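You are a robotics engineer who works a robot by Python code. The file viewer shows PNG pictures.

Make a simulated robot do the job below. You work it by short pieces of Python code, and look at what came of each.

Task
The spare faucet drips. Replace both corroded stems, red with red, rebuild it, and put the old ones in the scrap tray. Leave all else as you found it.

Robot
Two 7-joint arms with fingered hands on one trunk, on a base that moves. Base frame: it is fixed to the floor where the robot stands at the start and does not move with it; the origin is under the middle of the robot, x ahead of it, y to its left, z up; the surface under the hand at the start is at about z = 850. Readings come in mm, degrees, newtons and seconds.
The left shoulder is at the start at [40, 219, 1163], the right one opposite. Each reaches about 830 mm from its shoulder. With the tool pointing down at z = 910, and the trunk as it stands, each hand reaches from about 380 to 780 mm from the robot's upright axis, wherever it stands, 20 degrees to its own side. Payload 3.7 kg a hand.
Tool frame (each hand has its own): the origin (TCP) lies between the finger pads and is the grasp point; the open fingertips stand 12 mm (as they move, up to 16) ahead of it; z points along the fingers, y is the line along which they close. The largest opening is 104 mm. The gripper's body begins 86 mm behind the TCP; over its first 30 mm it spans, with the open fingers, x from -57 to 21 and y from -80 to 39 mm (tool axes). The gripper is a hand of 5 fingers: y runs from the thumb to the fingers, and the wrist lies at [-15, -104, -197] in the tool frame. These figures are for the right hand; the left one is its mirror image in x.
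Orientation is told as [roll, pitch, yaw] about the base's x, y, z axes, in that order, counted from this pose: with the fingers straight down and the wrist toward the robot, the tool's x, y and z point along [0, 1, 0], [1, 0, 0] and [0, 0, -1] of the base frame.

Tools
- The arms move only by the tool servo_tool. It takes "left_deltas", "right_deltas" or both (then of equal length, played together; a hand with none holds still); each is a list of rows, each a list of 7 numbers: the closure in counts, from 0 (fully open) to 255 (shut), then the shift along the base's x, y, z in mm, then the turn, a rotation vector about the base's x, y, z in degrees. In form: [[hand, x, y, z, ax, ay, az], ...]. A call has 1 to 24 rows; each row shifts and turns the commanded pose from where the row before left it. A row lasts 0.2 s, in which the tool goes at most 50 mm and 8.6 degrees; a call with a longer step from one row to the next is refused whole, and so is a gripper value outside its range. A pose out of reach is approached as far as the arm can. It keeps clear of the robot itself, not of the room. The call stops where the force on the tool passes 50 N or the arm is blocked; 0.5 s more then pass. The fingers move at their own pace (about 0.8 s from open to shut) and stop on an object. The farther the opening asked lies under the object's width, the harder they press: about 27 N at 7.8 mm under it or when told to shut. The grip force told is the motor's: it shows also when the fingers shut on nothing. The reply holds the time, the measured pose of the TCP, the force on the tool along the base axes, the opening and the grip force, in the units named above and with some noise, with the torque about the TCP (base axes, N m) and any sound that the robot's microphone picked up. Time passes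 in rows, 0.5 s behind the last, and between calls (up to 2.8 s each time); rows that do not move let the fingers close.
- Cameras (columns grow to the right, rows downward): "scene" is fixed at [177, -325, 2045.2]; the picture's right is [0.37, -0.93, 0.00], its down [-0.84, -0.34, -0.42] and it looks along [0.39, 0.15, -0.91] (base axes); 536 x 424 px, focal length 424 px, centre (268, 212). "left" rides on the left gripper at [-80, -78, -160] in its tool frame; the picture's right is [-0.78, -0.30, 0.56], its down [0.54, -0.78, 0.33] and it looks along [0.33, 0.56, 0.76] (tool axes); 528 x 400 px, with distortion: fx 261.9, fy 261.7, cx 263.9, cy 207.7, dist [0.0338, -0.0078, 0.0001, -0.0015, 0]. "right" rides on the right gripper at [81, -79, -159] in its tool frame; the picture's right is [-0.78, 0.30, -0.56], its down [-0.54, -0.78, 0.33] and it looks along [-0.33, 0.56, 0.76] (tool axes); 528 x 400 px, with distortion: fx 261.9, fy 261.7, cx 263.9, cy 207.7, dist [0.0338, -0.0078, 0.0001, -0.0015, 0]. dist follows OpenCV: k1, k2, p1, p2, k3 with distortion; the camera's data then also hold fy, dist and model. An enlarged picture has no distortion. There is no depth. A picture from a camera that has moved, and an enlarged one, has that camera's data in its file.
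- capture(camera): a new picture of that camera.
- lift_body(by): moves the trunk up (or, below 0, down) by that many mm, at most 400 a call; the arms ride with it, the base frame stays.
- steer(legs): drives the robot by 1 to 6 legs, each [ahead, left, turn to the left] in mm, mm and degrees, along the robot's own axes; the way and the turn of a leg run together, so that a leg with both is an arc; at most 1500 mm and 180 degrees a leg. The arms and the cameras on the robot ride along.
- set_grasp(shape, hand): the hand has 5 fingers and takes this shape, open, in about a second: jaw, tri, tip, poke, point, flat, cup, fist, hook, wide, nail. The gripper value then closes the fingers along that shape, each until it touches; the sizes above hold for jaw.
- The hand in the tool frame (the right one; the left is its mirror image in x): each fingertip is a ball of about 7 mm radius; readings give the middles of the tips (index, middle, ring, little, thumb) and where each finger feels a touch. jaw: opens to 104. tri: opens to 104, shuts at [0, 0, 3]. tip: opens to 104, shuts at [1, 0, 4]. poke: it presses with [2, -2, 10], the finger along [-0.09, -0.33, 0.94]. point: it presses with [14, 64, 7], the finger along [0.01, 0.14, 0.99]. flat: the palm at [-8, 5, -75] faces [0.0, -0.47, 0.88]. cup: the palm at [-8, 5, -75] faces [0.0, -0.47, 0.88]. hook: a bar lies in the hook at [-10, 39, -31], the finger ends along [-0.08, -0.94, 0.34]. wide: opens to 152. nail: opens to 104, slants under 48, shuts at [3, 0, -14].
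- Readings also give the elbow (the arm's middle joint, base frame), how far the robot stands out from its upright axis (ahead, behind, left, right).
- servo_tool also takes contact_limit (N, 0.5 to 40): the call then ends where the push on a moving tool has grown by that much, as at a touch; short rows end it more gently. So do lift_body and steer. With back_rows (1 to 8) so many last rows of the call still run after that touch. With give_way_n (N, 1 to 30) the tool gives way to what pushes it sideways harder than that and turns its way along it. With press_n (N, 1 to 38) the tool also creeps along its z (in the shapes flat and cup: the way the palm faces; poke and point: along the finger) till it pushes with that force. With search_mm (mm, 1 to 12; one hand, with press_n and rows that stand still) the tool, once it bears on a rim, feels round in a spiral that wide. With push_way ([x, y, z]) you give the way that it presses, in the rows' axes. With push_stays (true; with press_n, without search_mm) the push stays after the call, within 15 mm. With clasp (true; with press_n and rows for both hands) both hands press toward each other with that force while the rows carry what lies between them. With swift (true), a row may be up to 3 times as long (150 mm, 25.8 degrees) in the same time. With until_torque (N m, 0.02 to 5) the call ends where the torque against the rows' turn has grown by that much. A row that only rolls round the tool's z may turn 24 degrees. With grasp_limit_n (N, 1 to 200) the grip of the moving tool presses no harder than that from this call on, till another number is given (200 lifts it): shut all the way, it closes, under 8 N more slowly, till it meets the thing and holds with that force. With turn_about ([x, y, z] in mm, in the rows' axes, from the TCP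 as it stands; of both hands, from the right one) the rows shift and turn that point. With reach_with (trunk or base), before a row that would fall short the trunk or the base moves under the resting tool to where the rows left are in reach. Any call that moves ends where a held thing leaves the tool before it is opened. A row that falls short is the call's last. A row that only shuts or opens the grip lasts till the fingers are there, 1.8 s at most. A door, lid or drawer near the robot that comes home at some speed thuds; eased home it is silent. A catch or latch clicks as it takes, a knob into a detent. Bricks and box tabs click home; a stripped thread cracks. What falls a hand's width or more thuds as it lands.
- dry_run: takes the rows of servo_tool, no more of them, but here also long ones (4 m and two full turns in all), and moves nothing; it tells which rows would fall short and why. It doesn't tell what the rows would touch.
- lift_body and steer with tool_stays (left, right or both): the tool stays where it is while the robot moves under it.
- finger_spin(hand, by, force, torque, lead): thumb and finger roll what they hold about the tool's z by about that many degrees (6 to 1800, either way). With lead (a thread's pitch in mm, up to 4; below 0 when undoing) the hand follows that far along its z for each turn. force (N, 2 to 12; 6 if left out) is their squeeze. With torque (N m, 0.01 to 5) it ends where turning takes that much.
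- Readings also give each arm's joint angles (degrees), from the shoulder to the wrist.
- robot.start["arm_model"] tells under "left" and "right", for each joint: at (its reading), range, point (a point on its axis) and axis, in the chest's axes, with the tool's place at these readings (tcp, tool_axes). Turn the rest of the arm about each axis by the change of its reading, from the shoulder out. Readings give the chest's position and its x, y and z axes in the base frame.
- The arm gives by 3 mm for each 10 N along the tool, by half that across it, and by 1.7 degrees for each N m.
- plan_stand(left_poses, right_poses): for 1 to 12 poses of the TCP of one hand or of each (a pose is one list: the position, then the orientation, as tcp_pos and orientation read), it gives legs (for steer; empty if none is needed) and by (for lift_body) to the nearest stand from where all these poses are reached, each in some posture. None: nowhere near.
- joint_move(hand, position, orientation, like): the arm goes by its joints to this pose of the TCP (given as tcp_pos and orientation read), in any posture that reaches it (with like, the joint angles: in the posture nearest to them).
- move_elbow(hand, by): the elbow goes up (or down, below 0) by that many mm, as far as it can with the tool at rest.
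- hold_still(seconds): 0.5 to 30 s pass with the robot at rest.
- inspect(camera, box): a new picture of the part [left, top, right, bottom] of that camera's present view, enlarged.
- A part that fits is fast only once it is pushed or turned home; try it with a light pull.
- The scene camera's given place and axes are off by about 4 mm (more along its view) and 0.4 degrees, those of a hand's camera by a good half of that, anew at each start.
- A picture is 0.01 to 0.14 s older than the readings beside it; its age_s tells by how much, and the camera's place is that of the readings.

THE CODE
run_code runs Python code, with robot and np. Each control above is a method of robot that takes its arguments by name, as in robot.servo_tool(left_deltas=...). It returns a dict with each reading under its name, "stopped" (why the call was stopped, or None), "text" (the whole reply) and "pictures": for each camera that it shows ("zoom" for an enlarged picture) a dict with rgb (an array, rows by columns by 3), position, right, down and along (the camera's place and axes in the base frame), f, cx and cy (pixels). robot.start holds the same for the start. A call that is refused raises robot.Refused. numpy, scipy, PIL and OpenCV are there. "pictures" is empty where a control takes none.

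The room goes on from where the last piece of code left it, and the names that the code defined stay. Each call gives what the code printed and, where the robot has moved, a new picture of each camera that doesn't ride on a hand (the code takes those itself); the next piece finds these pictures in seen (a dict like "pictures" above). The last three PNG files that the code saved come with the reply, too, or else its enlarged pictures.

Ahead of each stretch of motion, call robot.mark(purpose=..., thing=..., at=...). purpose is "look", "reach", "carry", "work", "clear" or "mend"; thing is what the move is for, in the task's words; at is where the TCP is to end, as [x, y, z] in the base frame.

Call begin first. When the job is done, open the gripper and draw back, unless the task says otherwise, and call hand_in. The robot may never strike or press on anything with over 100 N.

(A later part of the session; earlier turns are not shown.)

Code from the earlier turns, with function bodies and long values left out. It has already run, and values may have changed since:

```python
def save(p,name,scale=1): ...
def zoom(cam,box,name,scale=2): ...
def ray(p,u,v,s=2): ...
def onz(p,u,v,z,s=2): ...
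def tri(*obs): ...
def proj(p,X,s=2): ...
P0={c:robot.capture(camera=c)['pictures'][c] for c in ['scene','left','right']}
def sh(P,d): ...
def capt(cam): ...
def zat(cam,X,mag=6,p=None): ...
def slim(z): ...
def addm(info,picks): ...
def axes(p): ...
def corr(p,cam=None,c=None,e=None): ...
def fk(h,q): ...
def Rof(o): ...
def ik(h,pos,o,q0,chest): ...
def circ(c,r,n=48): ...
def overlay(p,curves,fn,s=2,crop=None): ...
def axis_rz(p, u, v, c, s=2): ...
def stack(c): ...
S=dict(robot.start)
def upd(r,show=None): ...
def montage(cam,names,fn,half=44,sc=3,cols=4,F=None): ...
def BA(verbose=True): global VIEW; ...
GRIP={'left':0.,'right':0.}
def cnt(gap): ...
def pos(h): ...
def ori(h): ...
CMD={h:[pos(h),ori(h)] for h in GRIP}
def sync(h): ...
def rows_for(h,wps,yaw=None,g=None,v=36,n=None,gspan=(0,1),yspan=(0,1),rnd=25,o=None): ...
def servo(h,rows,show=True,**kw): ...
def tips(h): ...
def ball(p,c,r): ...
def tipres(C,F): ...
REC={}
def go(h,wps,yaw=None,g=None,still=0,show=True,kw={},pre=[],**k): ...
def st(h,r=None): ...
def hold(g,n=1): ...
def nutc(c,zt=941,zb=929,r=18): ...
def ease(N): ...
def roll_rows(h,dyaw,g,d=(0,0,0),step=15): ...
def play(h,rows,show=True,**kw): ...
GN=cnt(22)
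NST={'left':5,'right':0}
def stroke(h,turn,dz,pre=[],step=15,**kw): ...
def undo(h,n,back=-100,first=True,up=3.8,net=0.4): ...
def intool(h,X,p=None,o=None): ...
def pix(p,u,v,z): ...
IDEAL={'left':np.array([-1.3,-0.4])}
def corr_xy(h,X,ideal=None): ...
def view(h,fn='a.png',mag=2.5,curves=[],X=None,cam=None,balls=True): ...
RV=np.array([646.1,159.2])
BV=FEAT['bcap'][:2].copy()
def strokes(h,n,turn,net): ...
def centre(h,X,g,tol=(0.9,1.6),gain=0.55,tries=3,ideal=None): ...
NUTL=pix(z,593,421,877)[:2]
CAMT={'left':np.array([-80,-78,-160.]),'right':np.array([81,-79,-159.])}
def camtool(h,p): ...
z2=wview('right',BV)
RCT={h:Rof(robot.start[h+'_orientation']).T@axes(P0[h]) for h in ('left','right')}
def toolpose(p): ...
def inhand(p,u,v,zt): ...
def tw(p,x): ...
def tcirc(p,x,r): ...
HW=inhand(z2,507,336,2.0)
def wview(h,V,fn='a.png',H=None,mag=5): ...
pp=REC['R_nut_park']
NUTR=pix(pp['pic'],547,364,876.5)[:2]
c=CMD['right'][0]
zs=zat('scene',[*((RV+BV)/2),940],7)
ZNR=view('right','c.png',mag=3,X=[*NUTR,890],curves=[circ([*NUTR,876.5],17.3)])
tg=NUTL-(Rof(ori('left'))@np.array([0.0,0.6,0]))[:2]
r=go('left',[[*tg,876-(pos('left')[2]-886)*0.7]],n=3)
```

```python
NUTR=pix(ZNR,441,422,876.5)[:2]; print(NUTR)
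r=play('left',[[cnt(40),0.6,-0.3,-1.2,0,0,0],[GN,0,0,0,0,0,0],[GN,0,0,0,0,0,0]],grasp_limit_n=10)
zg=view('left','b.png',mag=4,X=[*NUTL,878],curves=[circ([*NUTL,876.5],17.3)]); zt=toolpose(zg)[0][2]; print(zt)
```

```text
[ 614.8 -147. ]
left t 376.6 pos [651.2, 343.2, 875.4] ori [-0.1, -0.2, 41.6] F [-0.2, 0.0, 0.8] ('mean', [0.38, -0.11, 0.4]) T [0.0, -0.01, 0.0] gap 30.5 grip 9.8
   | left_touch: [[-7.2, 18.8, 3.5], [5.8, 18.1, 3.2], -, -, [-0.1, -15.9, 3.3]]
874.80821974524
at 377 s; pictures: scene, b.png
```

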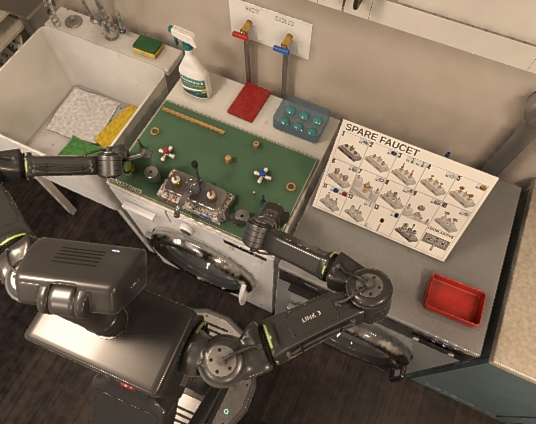

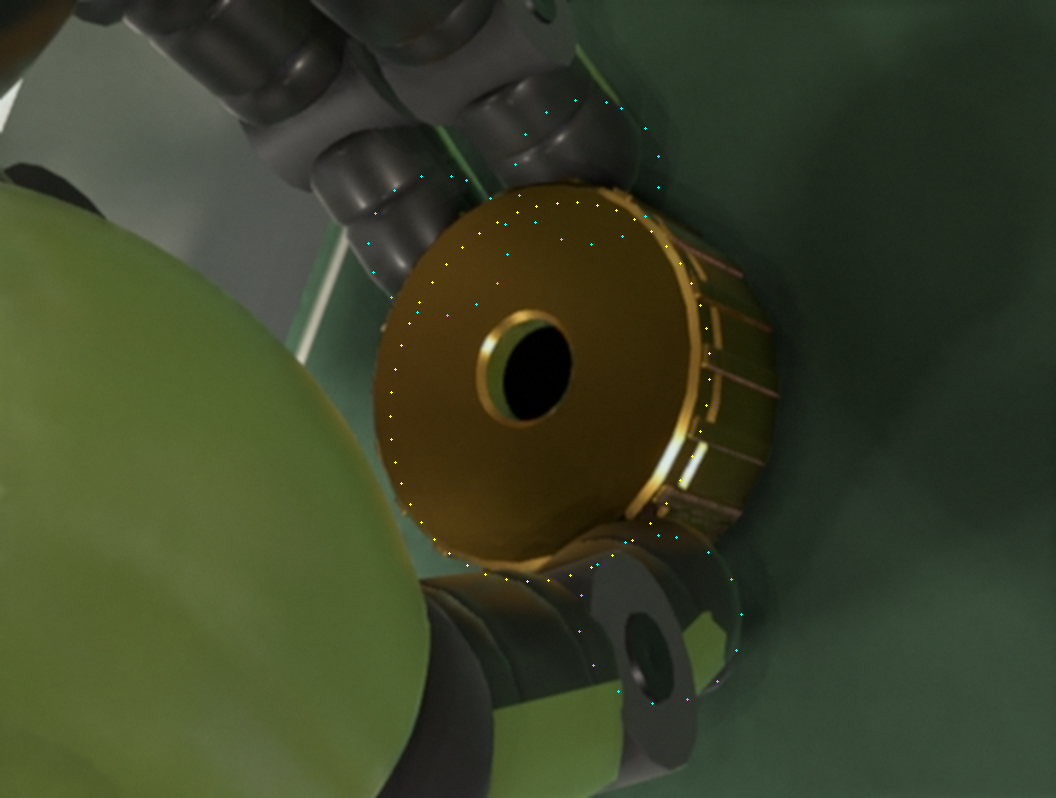

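```python
HN=inhand(zg,524,368,-2.0); print(HN)
tg=RV-(Rof([0,0,62])@HN)[:2]; c=CMD['left'][0]
robot.mark(purpose='carry',thing='nut of the red valve',at=[*tg,945])
r=go('left',[[c[0],c[1],1005],[tg[0],tg[1],1022],[tg[0],tg[1],994]],yaw=62,yspan=(0.15,0.8),rnd=40,v=32)
r=go('left',[[tg[0],tg[1],982.5]],n=3)
z=wview('left',RV,H=HN,mag=4)
```

```text
[ 1.4  2.  -2. ]
left t 380.2 pos [646.4, 156.0, 994.1] ori [0.0, -0.3, 62.0] F [-0.4, -0.2, -1.1]  T [0.01, -0.01, 0.01] gap 30.6 grip 10.0
   | left_touch: [[-7.2, 17.5, 3.2], [5.4, 18.2, 2.9], -, -, [-0.5, -15.6, 3.0]]
   err [ 0.  -0.8  0.1] [ 0.  -0.3  0. ]
left t 381.3 pos [646.4, 156.0, 982.9] ori [0.0, -0.4, 62.0] F [-0.6, -0.4, -0.7]  T [0.01, -0.01, -0.02] gap 30.6 grip 9.8
   | left_touch: [[-6.8, 19.2, 2.8], [5.1, 18.2, 3.2], -, -, [0.3, -16.2, 3.4]]
   err [ 0.  -0.8  0.4] [ 0.  -0.4  0. ]
   off axis [-1.1 -1.1] z 983.5
at 381 s; pictures: scene, a.png
```

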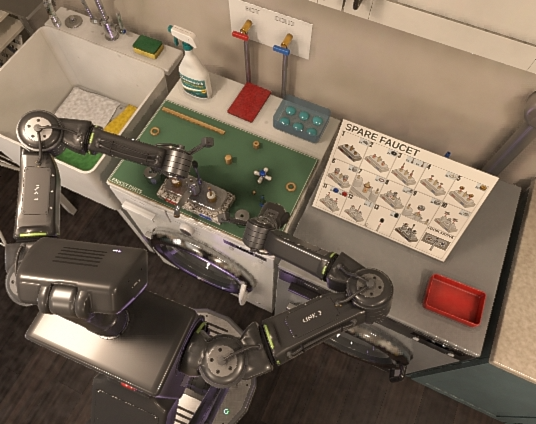

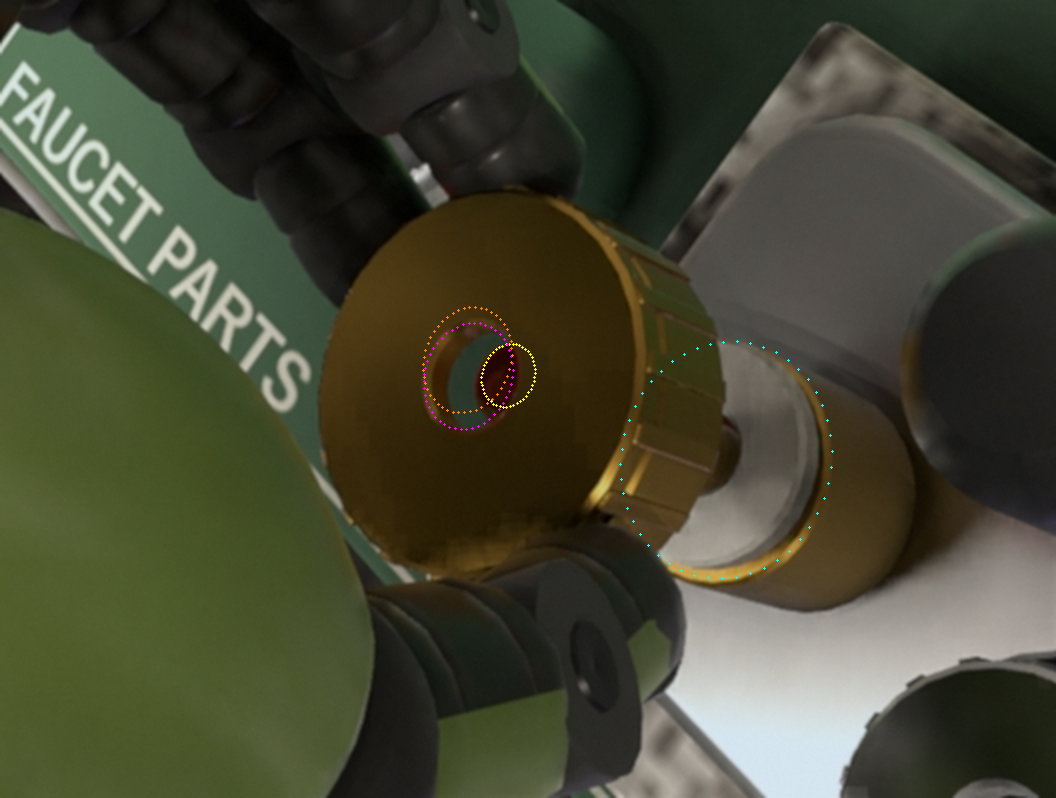

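```python
robot.mark(purpose='work',thing='nut of the red valve (screw on)',at=[*tg,940])
r=go('left',[CMD['left'][0]+[0.5,0.5,-14]],n=5,kw=dict(contact_limit=3))
if not r['stopped']:
    z=wview('left',RV,'b.png',H=HN,mag=4)
    c=CMD['left'][0].copy(); c[2]=937
    r=go('left',[c],n=10,kw=dict(contact_limit=4))
z=zat('left',[*RV,950],4); w=tw(z,HN); print(w); overlay(z,[circ([*RV,976.5],3),circ([*RV,910],13.2),tcirc(z,HN,4.9),circ([*RV,946.5],17.5)],'a.png');
```

```text
left t 382.6 pos [647.4, 157.3, 967.7] ori [0.0, -0.3, 62.0] F [-0.8, -0.3, -0.7]  T [0.03, 0.0, -0.04] gap 30.5 grip 9.9
   | left_touch: [[-6.8, 17.8, 3.0], [6.2, 18.2, 2.9], -, -, [0.0, -15.1, 3.2]]
   err [ 0.5 -0.  -0.8] [ 0.  -0.3  0. ]
   off axis [-0.8  0.5] z 969.6
left t 384.8 pos [647.4, 158.2, 946.5] ori [0.0, -0.3, 62.0] F [-0.3, -0.7, 0.6]  T [-0.01, 0.02, 0.03] gap 30.5 grip 9.7
   | left_touch: [[-5.7, 18.4, 2.7], [5.6, 17.7, 3.1], -, -, [0.0, -15.6, 2.6]]
   | stopped in row 9 (left hand): the force on the tool changed by as much as was asked; the commanded pose now lies on the row's line, as far along as the tool got
[648.  161.3 949.8]
at 385 s; pictures: scene, b.png, a.png
```

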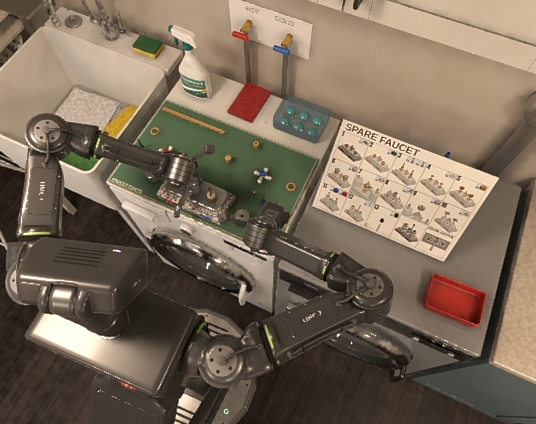

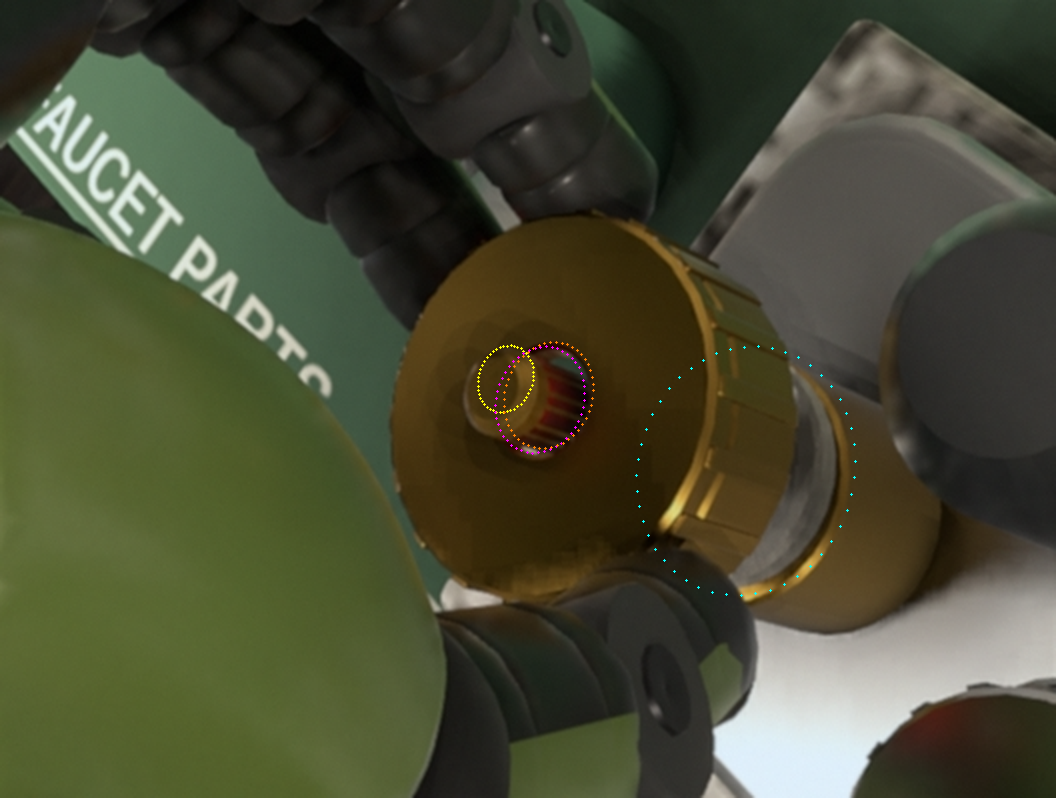

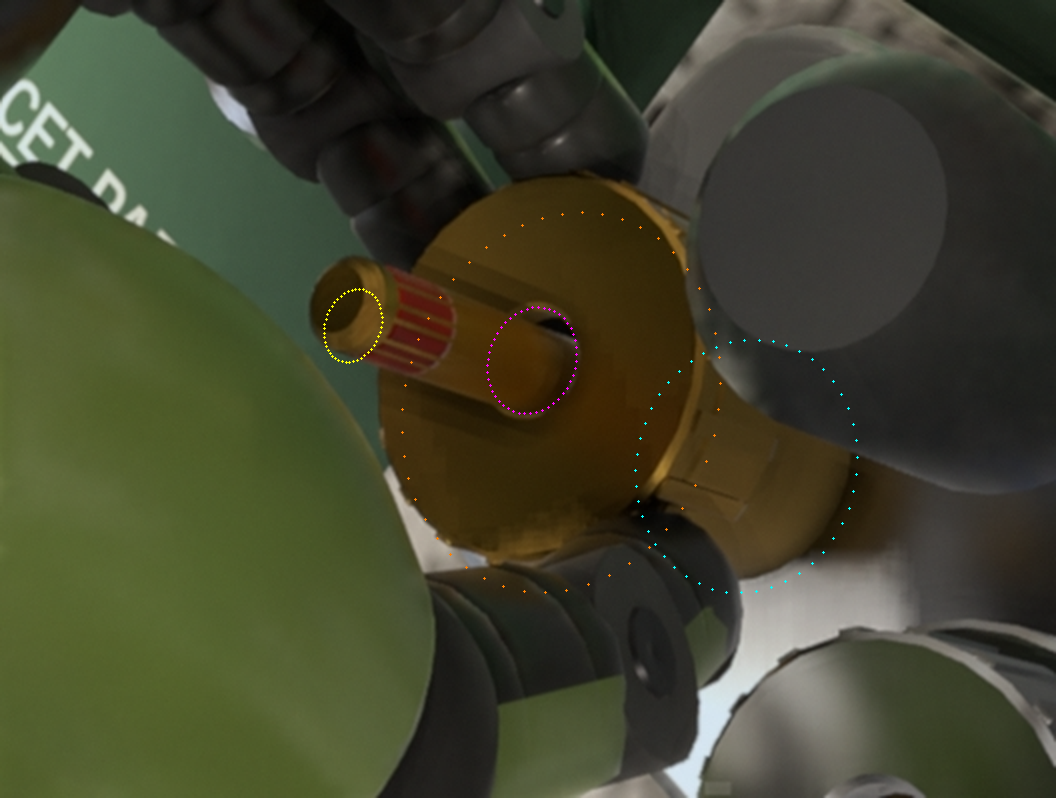

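```python
r=go('left',[CMD['left'][0]+[-0.7,-1.2,0]],n=2)
r=go('left',[CMD['left'][0]+[0,0,-7]],n=5,kw=dict(contact_limit=4))
z=zat('left',[*RV,950],4); w=tw(z,HN); print(w); overlay(z,[circ([*RV,976.5],3),circ([*RV,910],13.2),tcirc(z,HN,4.9),circ([*RV,946.5],17.5)],'a.png');
zs=zat('scene',[*RV,940],9); overlay(zs,[circ([*RV,946.5],17.5),circ([*RV,932.5],17.5),circ([*RV,910],13.2)],'b.png');
```

```text
left t 386.1 pos [645.5, 156.3, 947.5] ori [0.0, -0.4, 62.0] F [1.7, 2.7, 0.0]  T [0.03, 0.01, -0.01] gap 30.5 grip 10.0
   | left_touch: [[-6.3, 18.4, 2.5], [6.9, 19.5, 3.1], -, -, [0.3, -14.9, 2.6]]
   err [-0.7  0.2  1. ] [ 0.  -0.4  0. ]
left t 387.6 pos [646.8, 155.9, 944.5] ori [0.0, -0.2, 61.9] F [-1.0, 3.2, 1.1]  T [0.04, -0.01, 0.01] gap 30.6 grip 10.0
   | left_touch: [[-6.5, 18.4, 3.0], [6.4, 19.2, 4.0], -, -, [-0.2, -14.6, 1.8]]
   | stopped in row 5 (left hand): the force on the tool changed by as much as was asked; the commanded pose now lies on the row's line, as far along as the tool got
[645.  158.4 945.7]
at 388 s; pictures: scene, a.png, b.png
```

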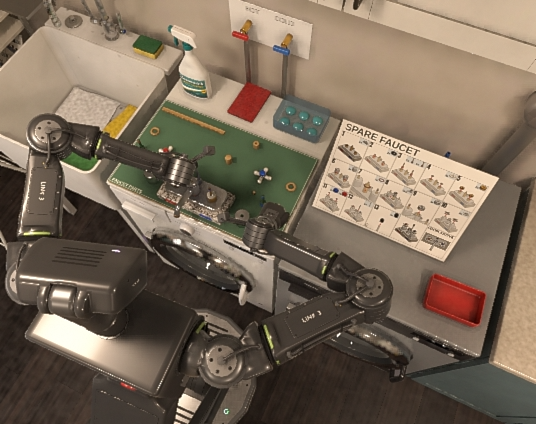

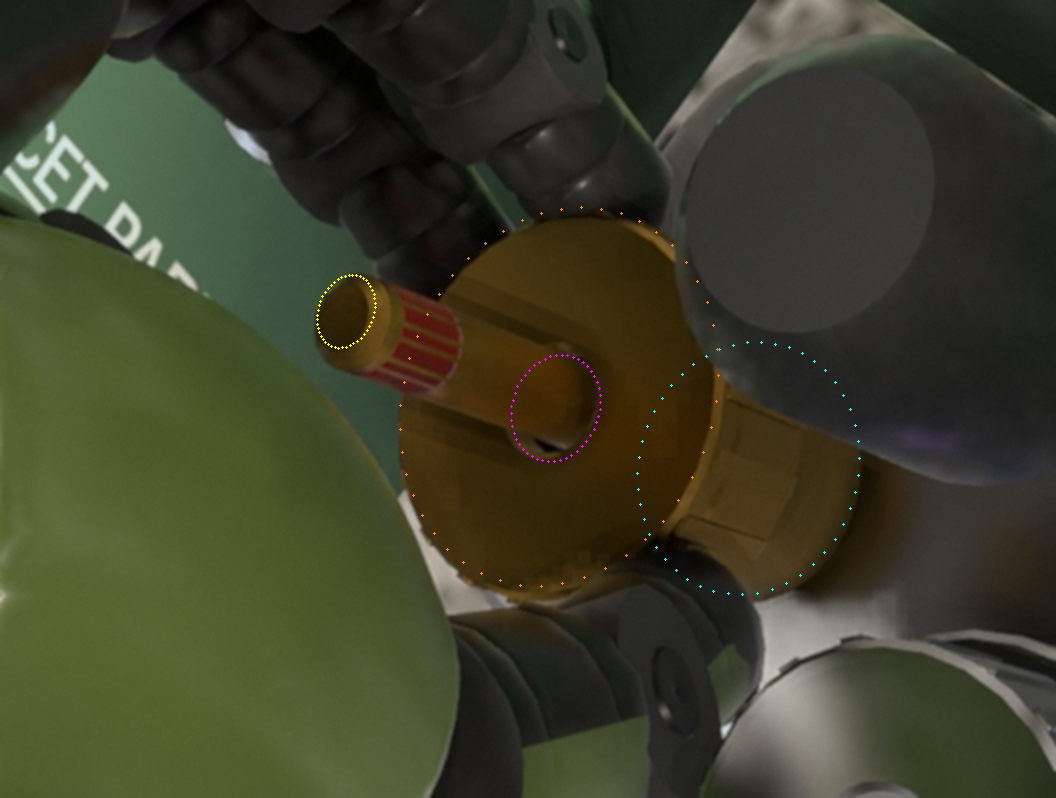

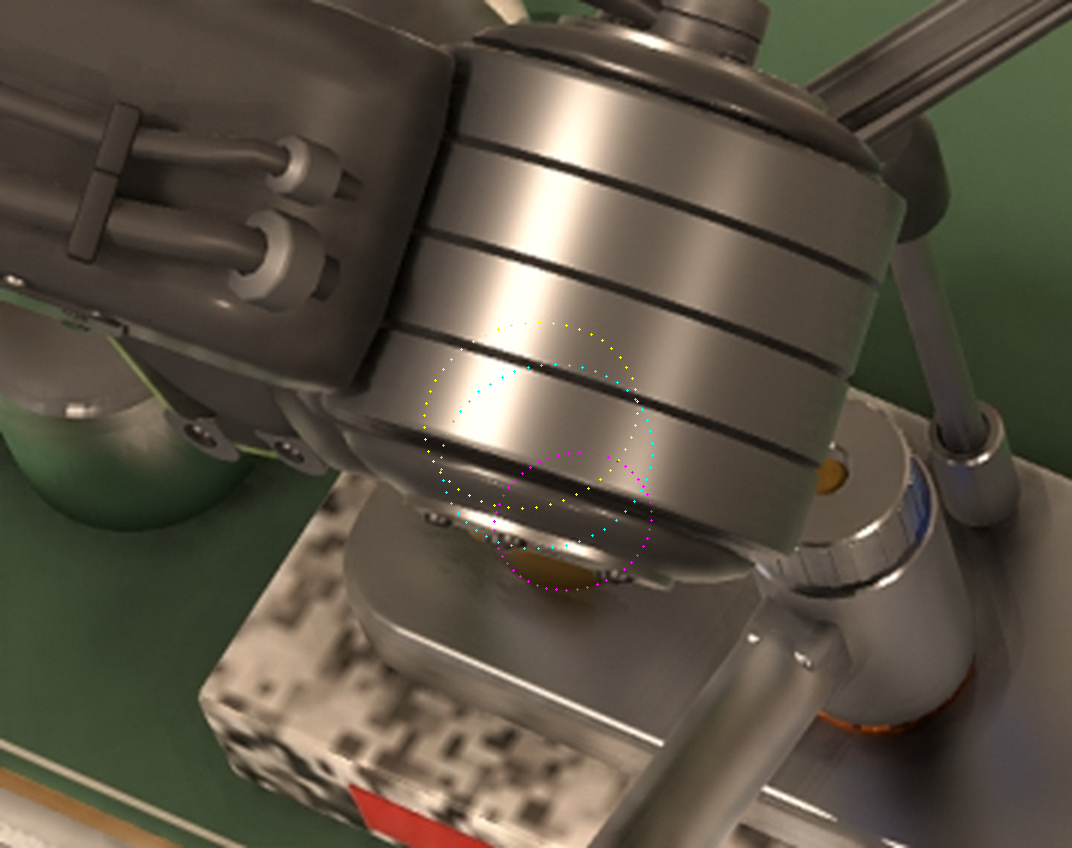

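```python
def arc_rows(h,dyaw,g,hc,dz=0,step=15,yaw0=None,d=(0,0)):
    rows=roll_rows(h,dyaw,g,d=(d[0],d[1],dz),step=step); y=CMD[h][1][2] if yaw0 is None else yaw0; hc=np.r_[hc,0]
    for row in rows:
        dd=-(Rof([0,0,y+row[6]])-Rof([0,0,y]))@hc; row[1]+=float(dd[0]); row[2]+=float(dd[1]); y+=row[6]
    return rows
def rep(h,r):
    print(NST[h],S[h+'_tcp_pos'],S[h+'_orientation'][2],'F',r.get(h+'_mean force',S[h+'_force']),'Tz',S[h+'_torque'][2],S[h+'_finger_gap'],S[h+'_grasp_force'],r.get(h+'_touch'),[l for l in r['text'].split('\n') if not l.startswith(('clock','left','right','trunk','robot x','stands','chest'))])
NST={'left':0,'right':0}; HC=np.array([0.3,2.0])
r=play('left',[[GN,0,0.6,0,0,0,0]]+arc_rows('left',-95,GN,HC,step=12),show=False,press_n=4); CMD['left'][0][2]=pos('left')[2]-0.7; NST['left']+=95; rep('left',r)
def nutcheck(h,V,zt,fn='b.png'):
    zs=zat('scene',[*V,940],12); overlay(zs,[circ([*V,zt],17.5),circ([*V,zt],4.9),circ([*V,910],13.2)],fn); return zs
z=zat('left',[*RV,950],4); overlay(z,[circ([*RV,976.5],3),circ([*RV,910],13.2),circ([*RV,946],17.5)],'a.png'); nutcheck('left',RV,946);
```

```text
95 [645.3, 159.3, 943.3] -32.9 F [0.9, 4.0, 2.0] Tz 0.02 30.9 10.2 [[-7.5, 16.5, 2.8], [6.8, 18.4, 3.5], None, None, [0.7, -16.2, 2.7]] []
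at 390 s; pictures: scene, a.png, b.png
```

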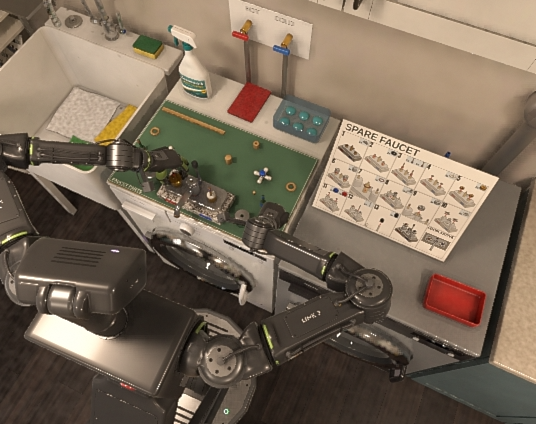

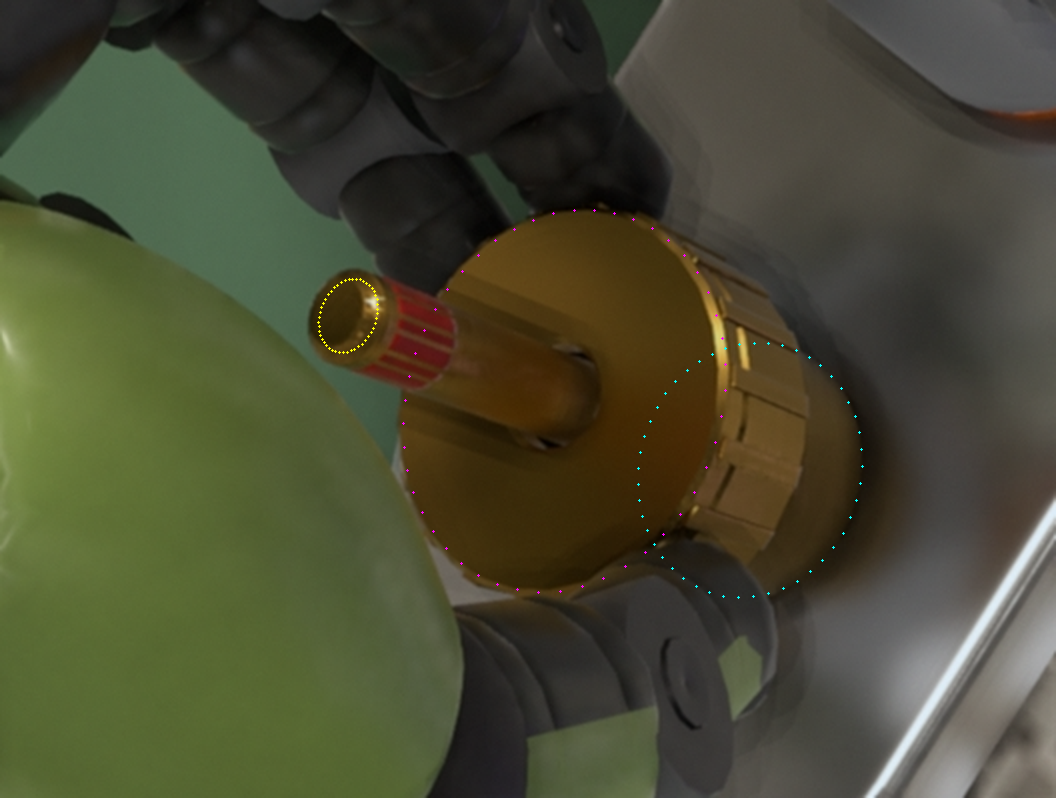

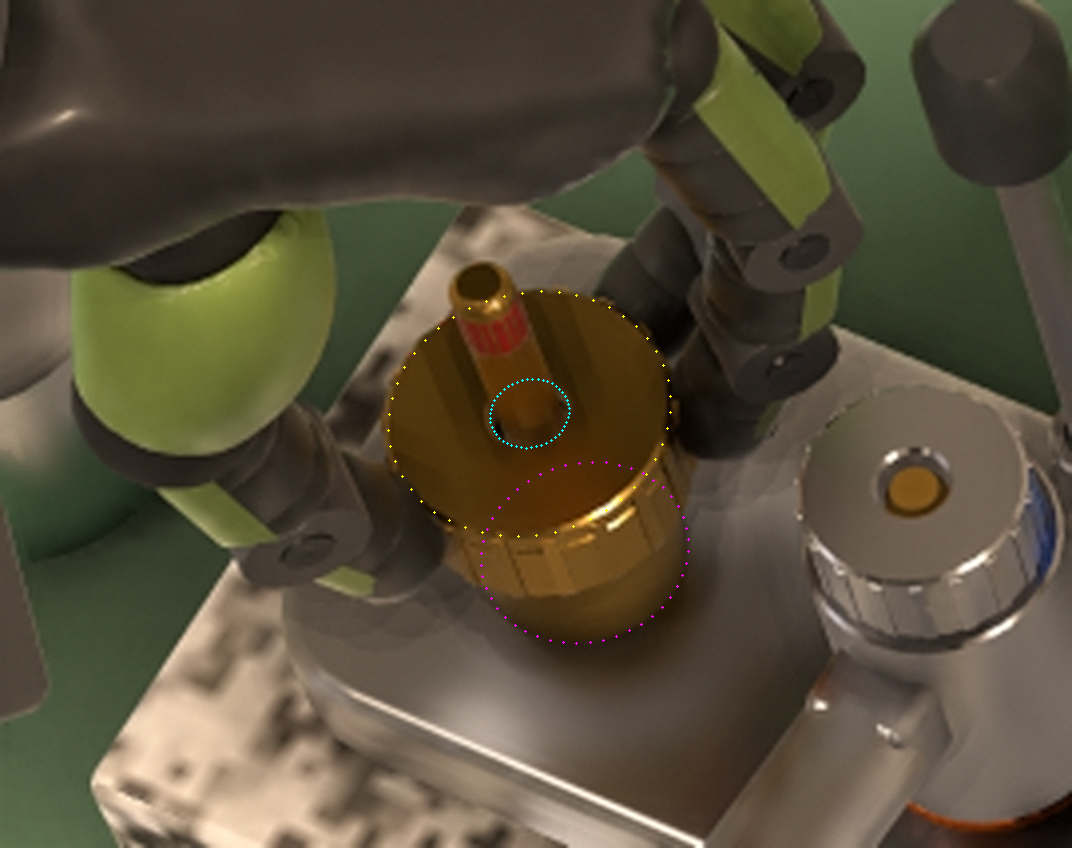

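```python
def tighten(h,V,n,span,z0,press=3,step=16,**kw):
    for i in range(n):
        zt=z0-1.5*NST[h]/360; c=CMD[h][0]
        e=np.clip((V-(Rof(CMD[h][1])@np.r_[HC,0])[:2])-pos(h)[:2],-2,2)*0.35
        f=np.array(S[h+'_force'])[:2]; e=np.clip(f*0.15,-0.7,0.7)
        r=play(h,hold(cnt(43))+arc_rows(h,span,cnt(43),HC,dz=zt-c[2],step=20,d=e)+hold(GN),show=False,grasp_limit_n=12)
        if r['stopped']: return r
        zc=pos(h)[2]
        r=play(h,arc_rows(h,-span,GN,HC,step=step),show=False,press_n=press,**kw); NST[h]+=span
        if not r['stopped']: CMD[h][0][2]=pos(h)[2]-0.6
        print('grip z',zc,end=' '); rep(h,r)
        if r['stopped']: return r
    return r
r=tighten('left',RV,4,95,943.0)
nutcheck('left',RV,944);
```

```text
grip z 942.0 190 [643.6, 158.7, 940.0] -33.1 F [-2.1, -1.1, 2.7] Tz 0.06 30.1 11.9 [[-6.6, 16.3, 4.1], [5.7, 19.1, 3.1], None, None, [-0.9, -16.0, 3.0]] []
grip z 943.6 285 [644.4, 159.1, 942.1] -33.2 F [-1.0, -0.7, 1.8] Tz 0.05 29.7 12.1 [[-6.7, 17.5, 3.7], [6.2, 18.5, 2.7], None, None, [-0.1, -15.7, 3.5]] []
grip z 941.1 380 [644.2, 158.5, 940.6] -33.2 F [-2.2, 0.1, 2.6] Tz 0.07 30.6 11.8 [[-6.9, 16.6, 5.2], [5.9, 17.9, 3.6], None, None, [-2.2, -16.2, 3.1]] []
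grip z 940.3 475 [645.4, 158.7, 940.0] -33.3 F [-1.7, -0.6, 3.4] Tz 0.06 28.4 11.9 [[-6.3, 17.1, 3.6], [7.2, 17.4, 4.1], None, None, [-0.5, -16.9, 3.4]] []
at 415 s; pictures: scene, b.png
```

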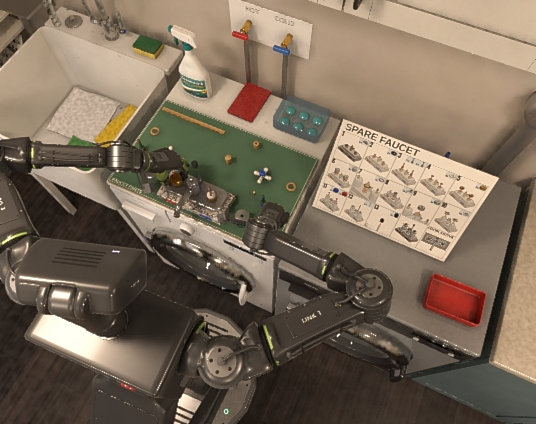

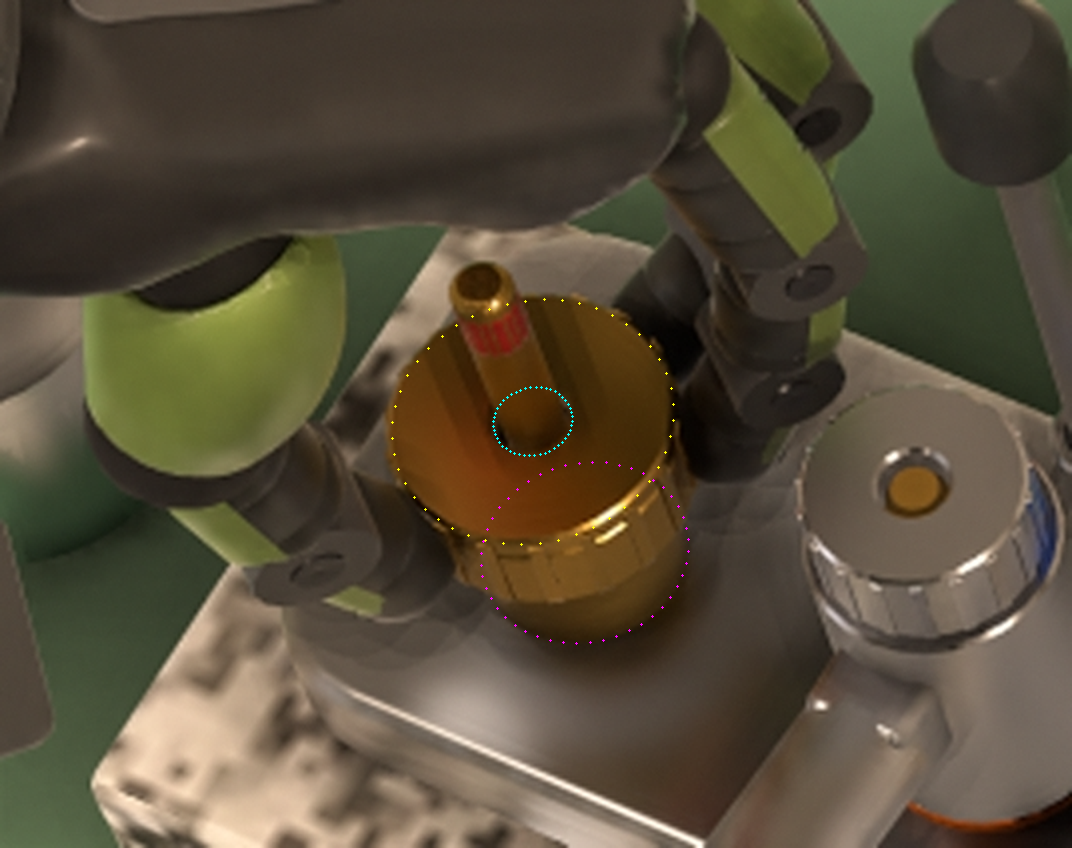

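```python
def tighten2(h,V,n,span,z0,step=16,tq=0.25):
    for i in range(n):
        zt=z0-1.5*NST[h]/360; c=CMD[h][0]
        f=np.array(S[h+'_force'])[:2]; e=np.clip(f*0.15,-0.7,0.7)
        r=play(h,hold(cnt(43))+arc_rows(h,span,cnt(43),HC,dz=zt-c[2],step=20,d=e)+hold(GN),show=False,grasp_limit_n=14)
        if r['stopped']: return r
        y0=ori(h)[2]; stp=step if NST[h]+span<960 else 9
        r=play(h,arc_rows(h,-span,GN,HC,dz=-0.5,step=stp),show=False,until_torque=tq); NST[h]+=y0-ori(h)[2]
        rep(h,r)
        if r['stopped']: return r
    return r
r=tighten2('left',RV,8,95,943.0)
nutcheck('left',RV,941.3);
```

```text
569.8 [642.9, 158.1, 938.0] -33.1 F [-3.1, -1.1, -0.1] Tz 0.03 28.2 14.4 [[-5.5, 18.2, 4.3], [7.1, 19.5, 2.8], None, None, [-1.2, -15.6, 2.1]] []
664.9 [646.3, 159.6, 938.1] -33.3 F [0.7, -0.3, 0.3] Tz 0.07 28.5 10.0 [[-6.1, 17.4, 3.9], [7.4, 17.8, 3.2], None, None, [-1.3, -16.0, 2.8]] []
760.0999999999999 [644.8, 160.1, 937.1] -33.3 F [-1.9, 0.2, 0.0] Tz 0.03 30.4 14.0 [[-6.4, 18.6, 3.9], [6.2, 17.5, 3.9], None, None, [-0.2, -15.5, 3.0]] []
854.8999999999999 [644.3, 159.7, 937.6] -33.1 F [-0.2, 3.1, 0.2] Tz 0.08 31.1 14.4 [[-6.7, 18.7, 4.8], [6.7, 19.5, 3.1], None, None, [-0.9, -14.6, 3.9]] []
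949.8999999999999 [645.8, 158.4, 936.7] -33.2 F [-0.6, -1.3, 2.9] Tz 0.04 28.3 14.1 [[-7.3, 17.4, 3.8], [7.5, 17.7, 4.8], None, None, [0.7, -17.0, 3.3]] []
1044.8 [645.5, 158.8, 935.7] -33.2 F [-1.7, -1.9, -0.3] Tz 0.04 28.7 14.1 [[-7.6, 17.0, 3.9], [7.9, 17.9, 4.3], None, None, [0.4, -16.6, 3.3]] []
1139.7 [645.2, 160.2, 936.5] -33.1 F [3.0, 2.0, -0.1] Tz 0.15 29.6 13.6 [[-7.4, 18.4, 4.1], [7.2, 18.2, 4.8], None, None, [-0.8, -16.3, 2.3]] []
STOP stopped in row 5 (left hand): the torque grew by the amount asked; the commanded pose is now the measured one
1171.9 [644.5, 159.1, 935.0] 29.6 F [0.2, 1.4, 0.0] Tz 0.23 30.0 12.9 [[-7.7, 18.1, 4.3], [8.0, 16.5, 3.3], None, None, [-1.2, -15.7, 3.4]] ['stopped in row 5 (left hand): the torque grew by the amount asked; the commanded pose is now the measured one']
at 465 s; pictures: scene, b.png
```

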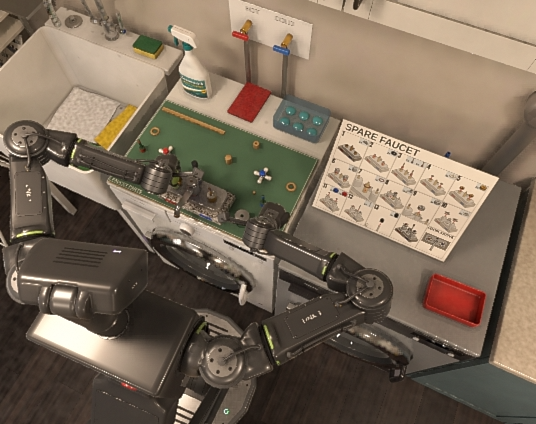

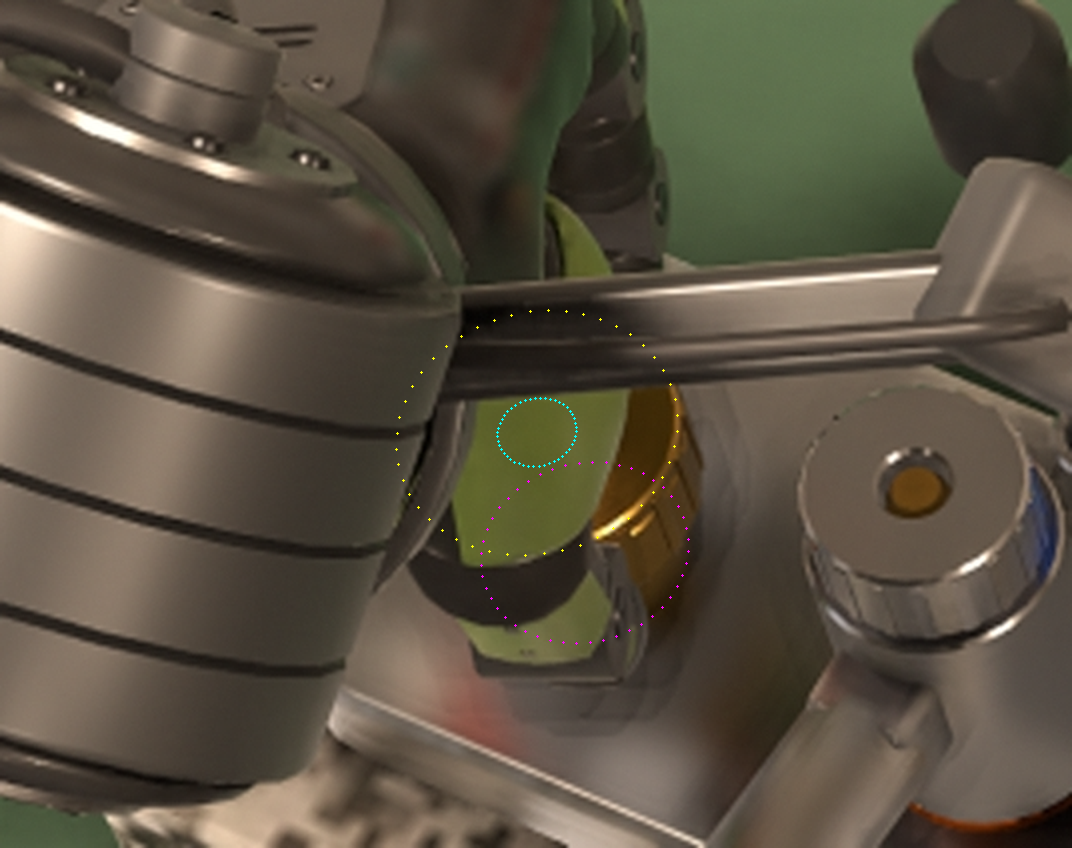

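```python
print(pos('left'),ori('left'),pos('right'),ori('right'),CMD,GRIP,NST,HC)
print(REC.keys())
```

```text
[644.5 159.1 935. ] [ 0.2 -0.2 29.6] [ 618.4 -149.2  913.5] [0.1 0.  0.5] {'left': [array([644.5, 159.1, 935. ]), array([ 0.2, -0.2, 29.6])], 'right': [array([ 618.8, -146.6,  915. ]), array([0., 0., 0.])]} {'left': 201.0576923076923, 'right': 132.40384615384613} {'left': np.float64(1171.9), 'right': 0} [0.3 2. ]
dict_keys(['L_handle_on', 'L_handle_park', 'L_cover_on', 'L_cover_park', 'L_nut_on', 'L_nut_park', 'L_stem_on', 'L_stem_out', 'L_old_park', 'R_handle_on', 'R_handle_park', 'R_cover_on', 'R_cover_park', 'R_nut_on', 'R_nut_park', 'R_stem_on', 'R_stem_out', 'R_old_park', 'L_washer'])
at 465 s; pictures: none, as the robot has not moved
```

```python
for k,v in REC.items():
    print(k, type(v), (list(v.keys()) if isinstance(v,dict) else [type(x) for x in v]))
print(IDEAL,HN,HW,NUTR)
z=zat('scene',[680,100,900],2.2); overlay(z,[],'a.png')
view('left','b.png',1.5); view('right','c.png',2.0,curves=[circ([*NUTR[:2],876.5],17.5)])
```

```text
L_handle_on <class 'dict'> ['cmd', 'meas', 'pic']
L_handle_park <class 'dict'> ['cmd', 'meas', 'pic']
L_cover_on <class 'dict'> ['cmd', 'meas', 'pic']
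L_cover_park <class 'dict'> ['cmd', 'meas', 'pic']
L_nut_on <class 'dict'> ['cmd', 'meas', 'pic']
L_nut_park <class 'dict'> ['cmd', 'meas', 'pic']
L_stem_on <class 'dict'> ['cmd', 'meas', 'pic']
L_stem_out <class 'dict'> ['cmd', 'meas', 'pic']
L_old_park <class 'dict'> ['cmd', 'meas', 'pic']
R_handle_on <class 'dict'> ['cmd', 'meas', 'pic']
R_handle_park <class 'dict'> ['cmd', 'meas', 'pic']
R_cover_on <class 'dict'> ['cmd', 'meas', 'pic']
R_cover_park <class 'dict'> ['cmd', 'meas', 'pic']
R_nut_on <class 'dict'> ['cmd', 'meas', 'pic']
R_nut_park <class 'dict'> ['cmd', 'meas', 'pic']
R_stem_on <class 'dict'> ['cmd', 'meas', 'pic']
R_stem_out <class 'dict'> ['cmd', 'meas', 'pic']
R_old_park <class 'dict'> ['cmd', 'meas', 'pic']
L_washer <class 'dict'> ['meas', 'pic']
{'left': array([0.5, 0.7]), 'right': array([ 0.3, -0.5])} [ 1.4  2.  -2. ] [-1.1 -2.1  2. ] [ 614.8 -147. ]
at 465 s; pictures: a.png, b.png, c.png
```

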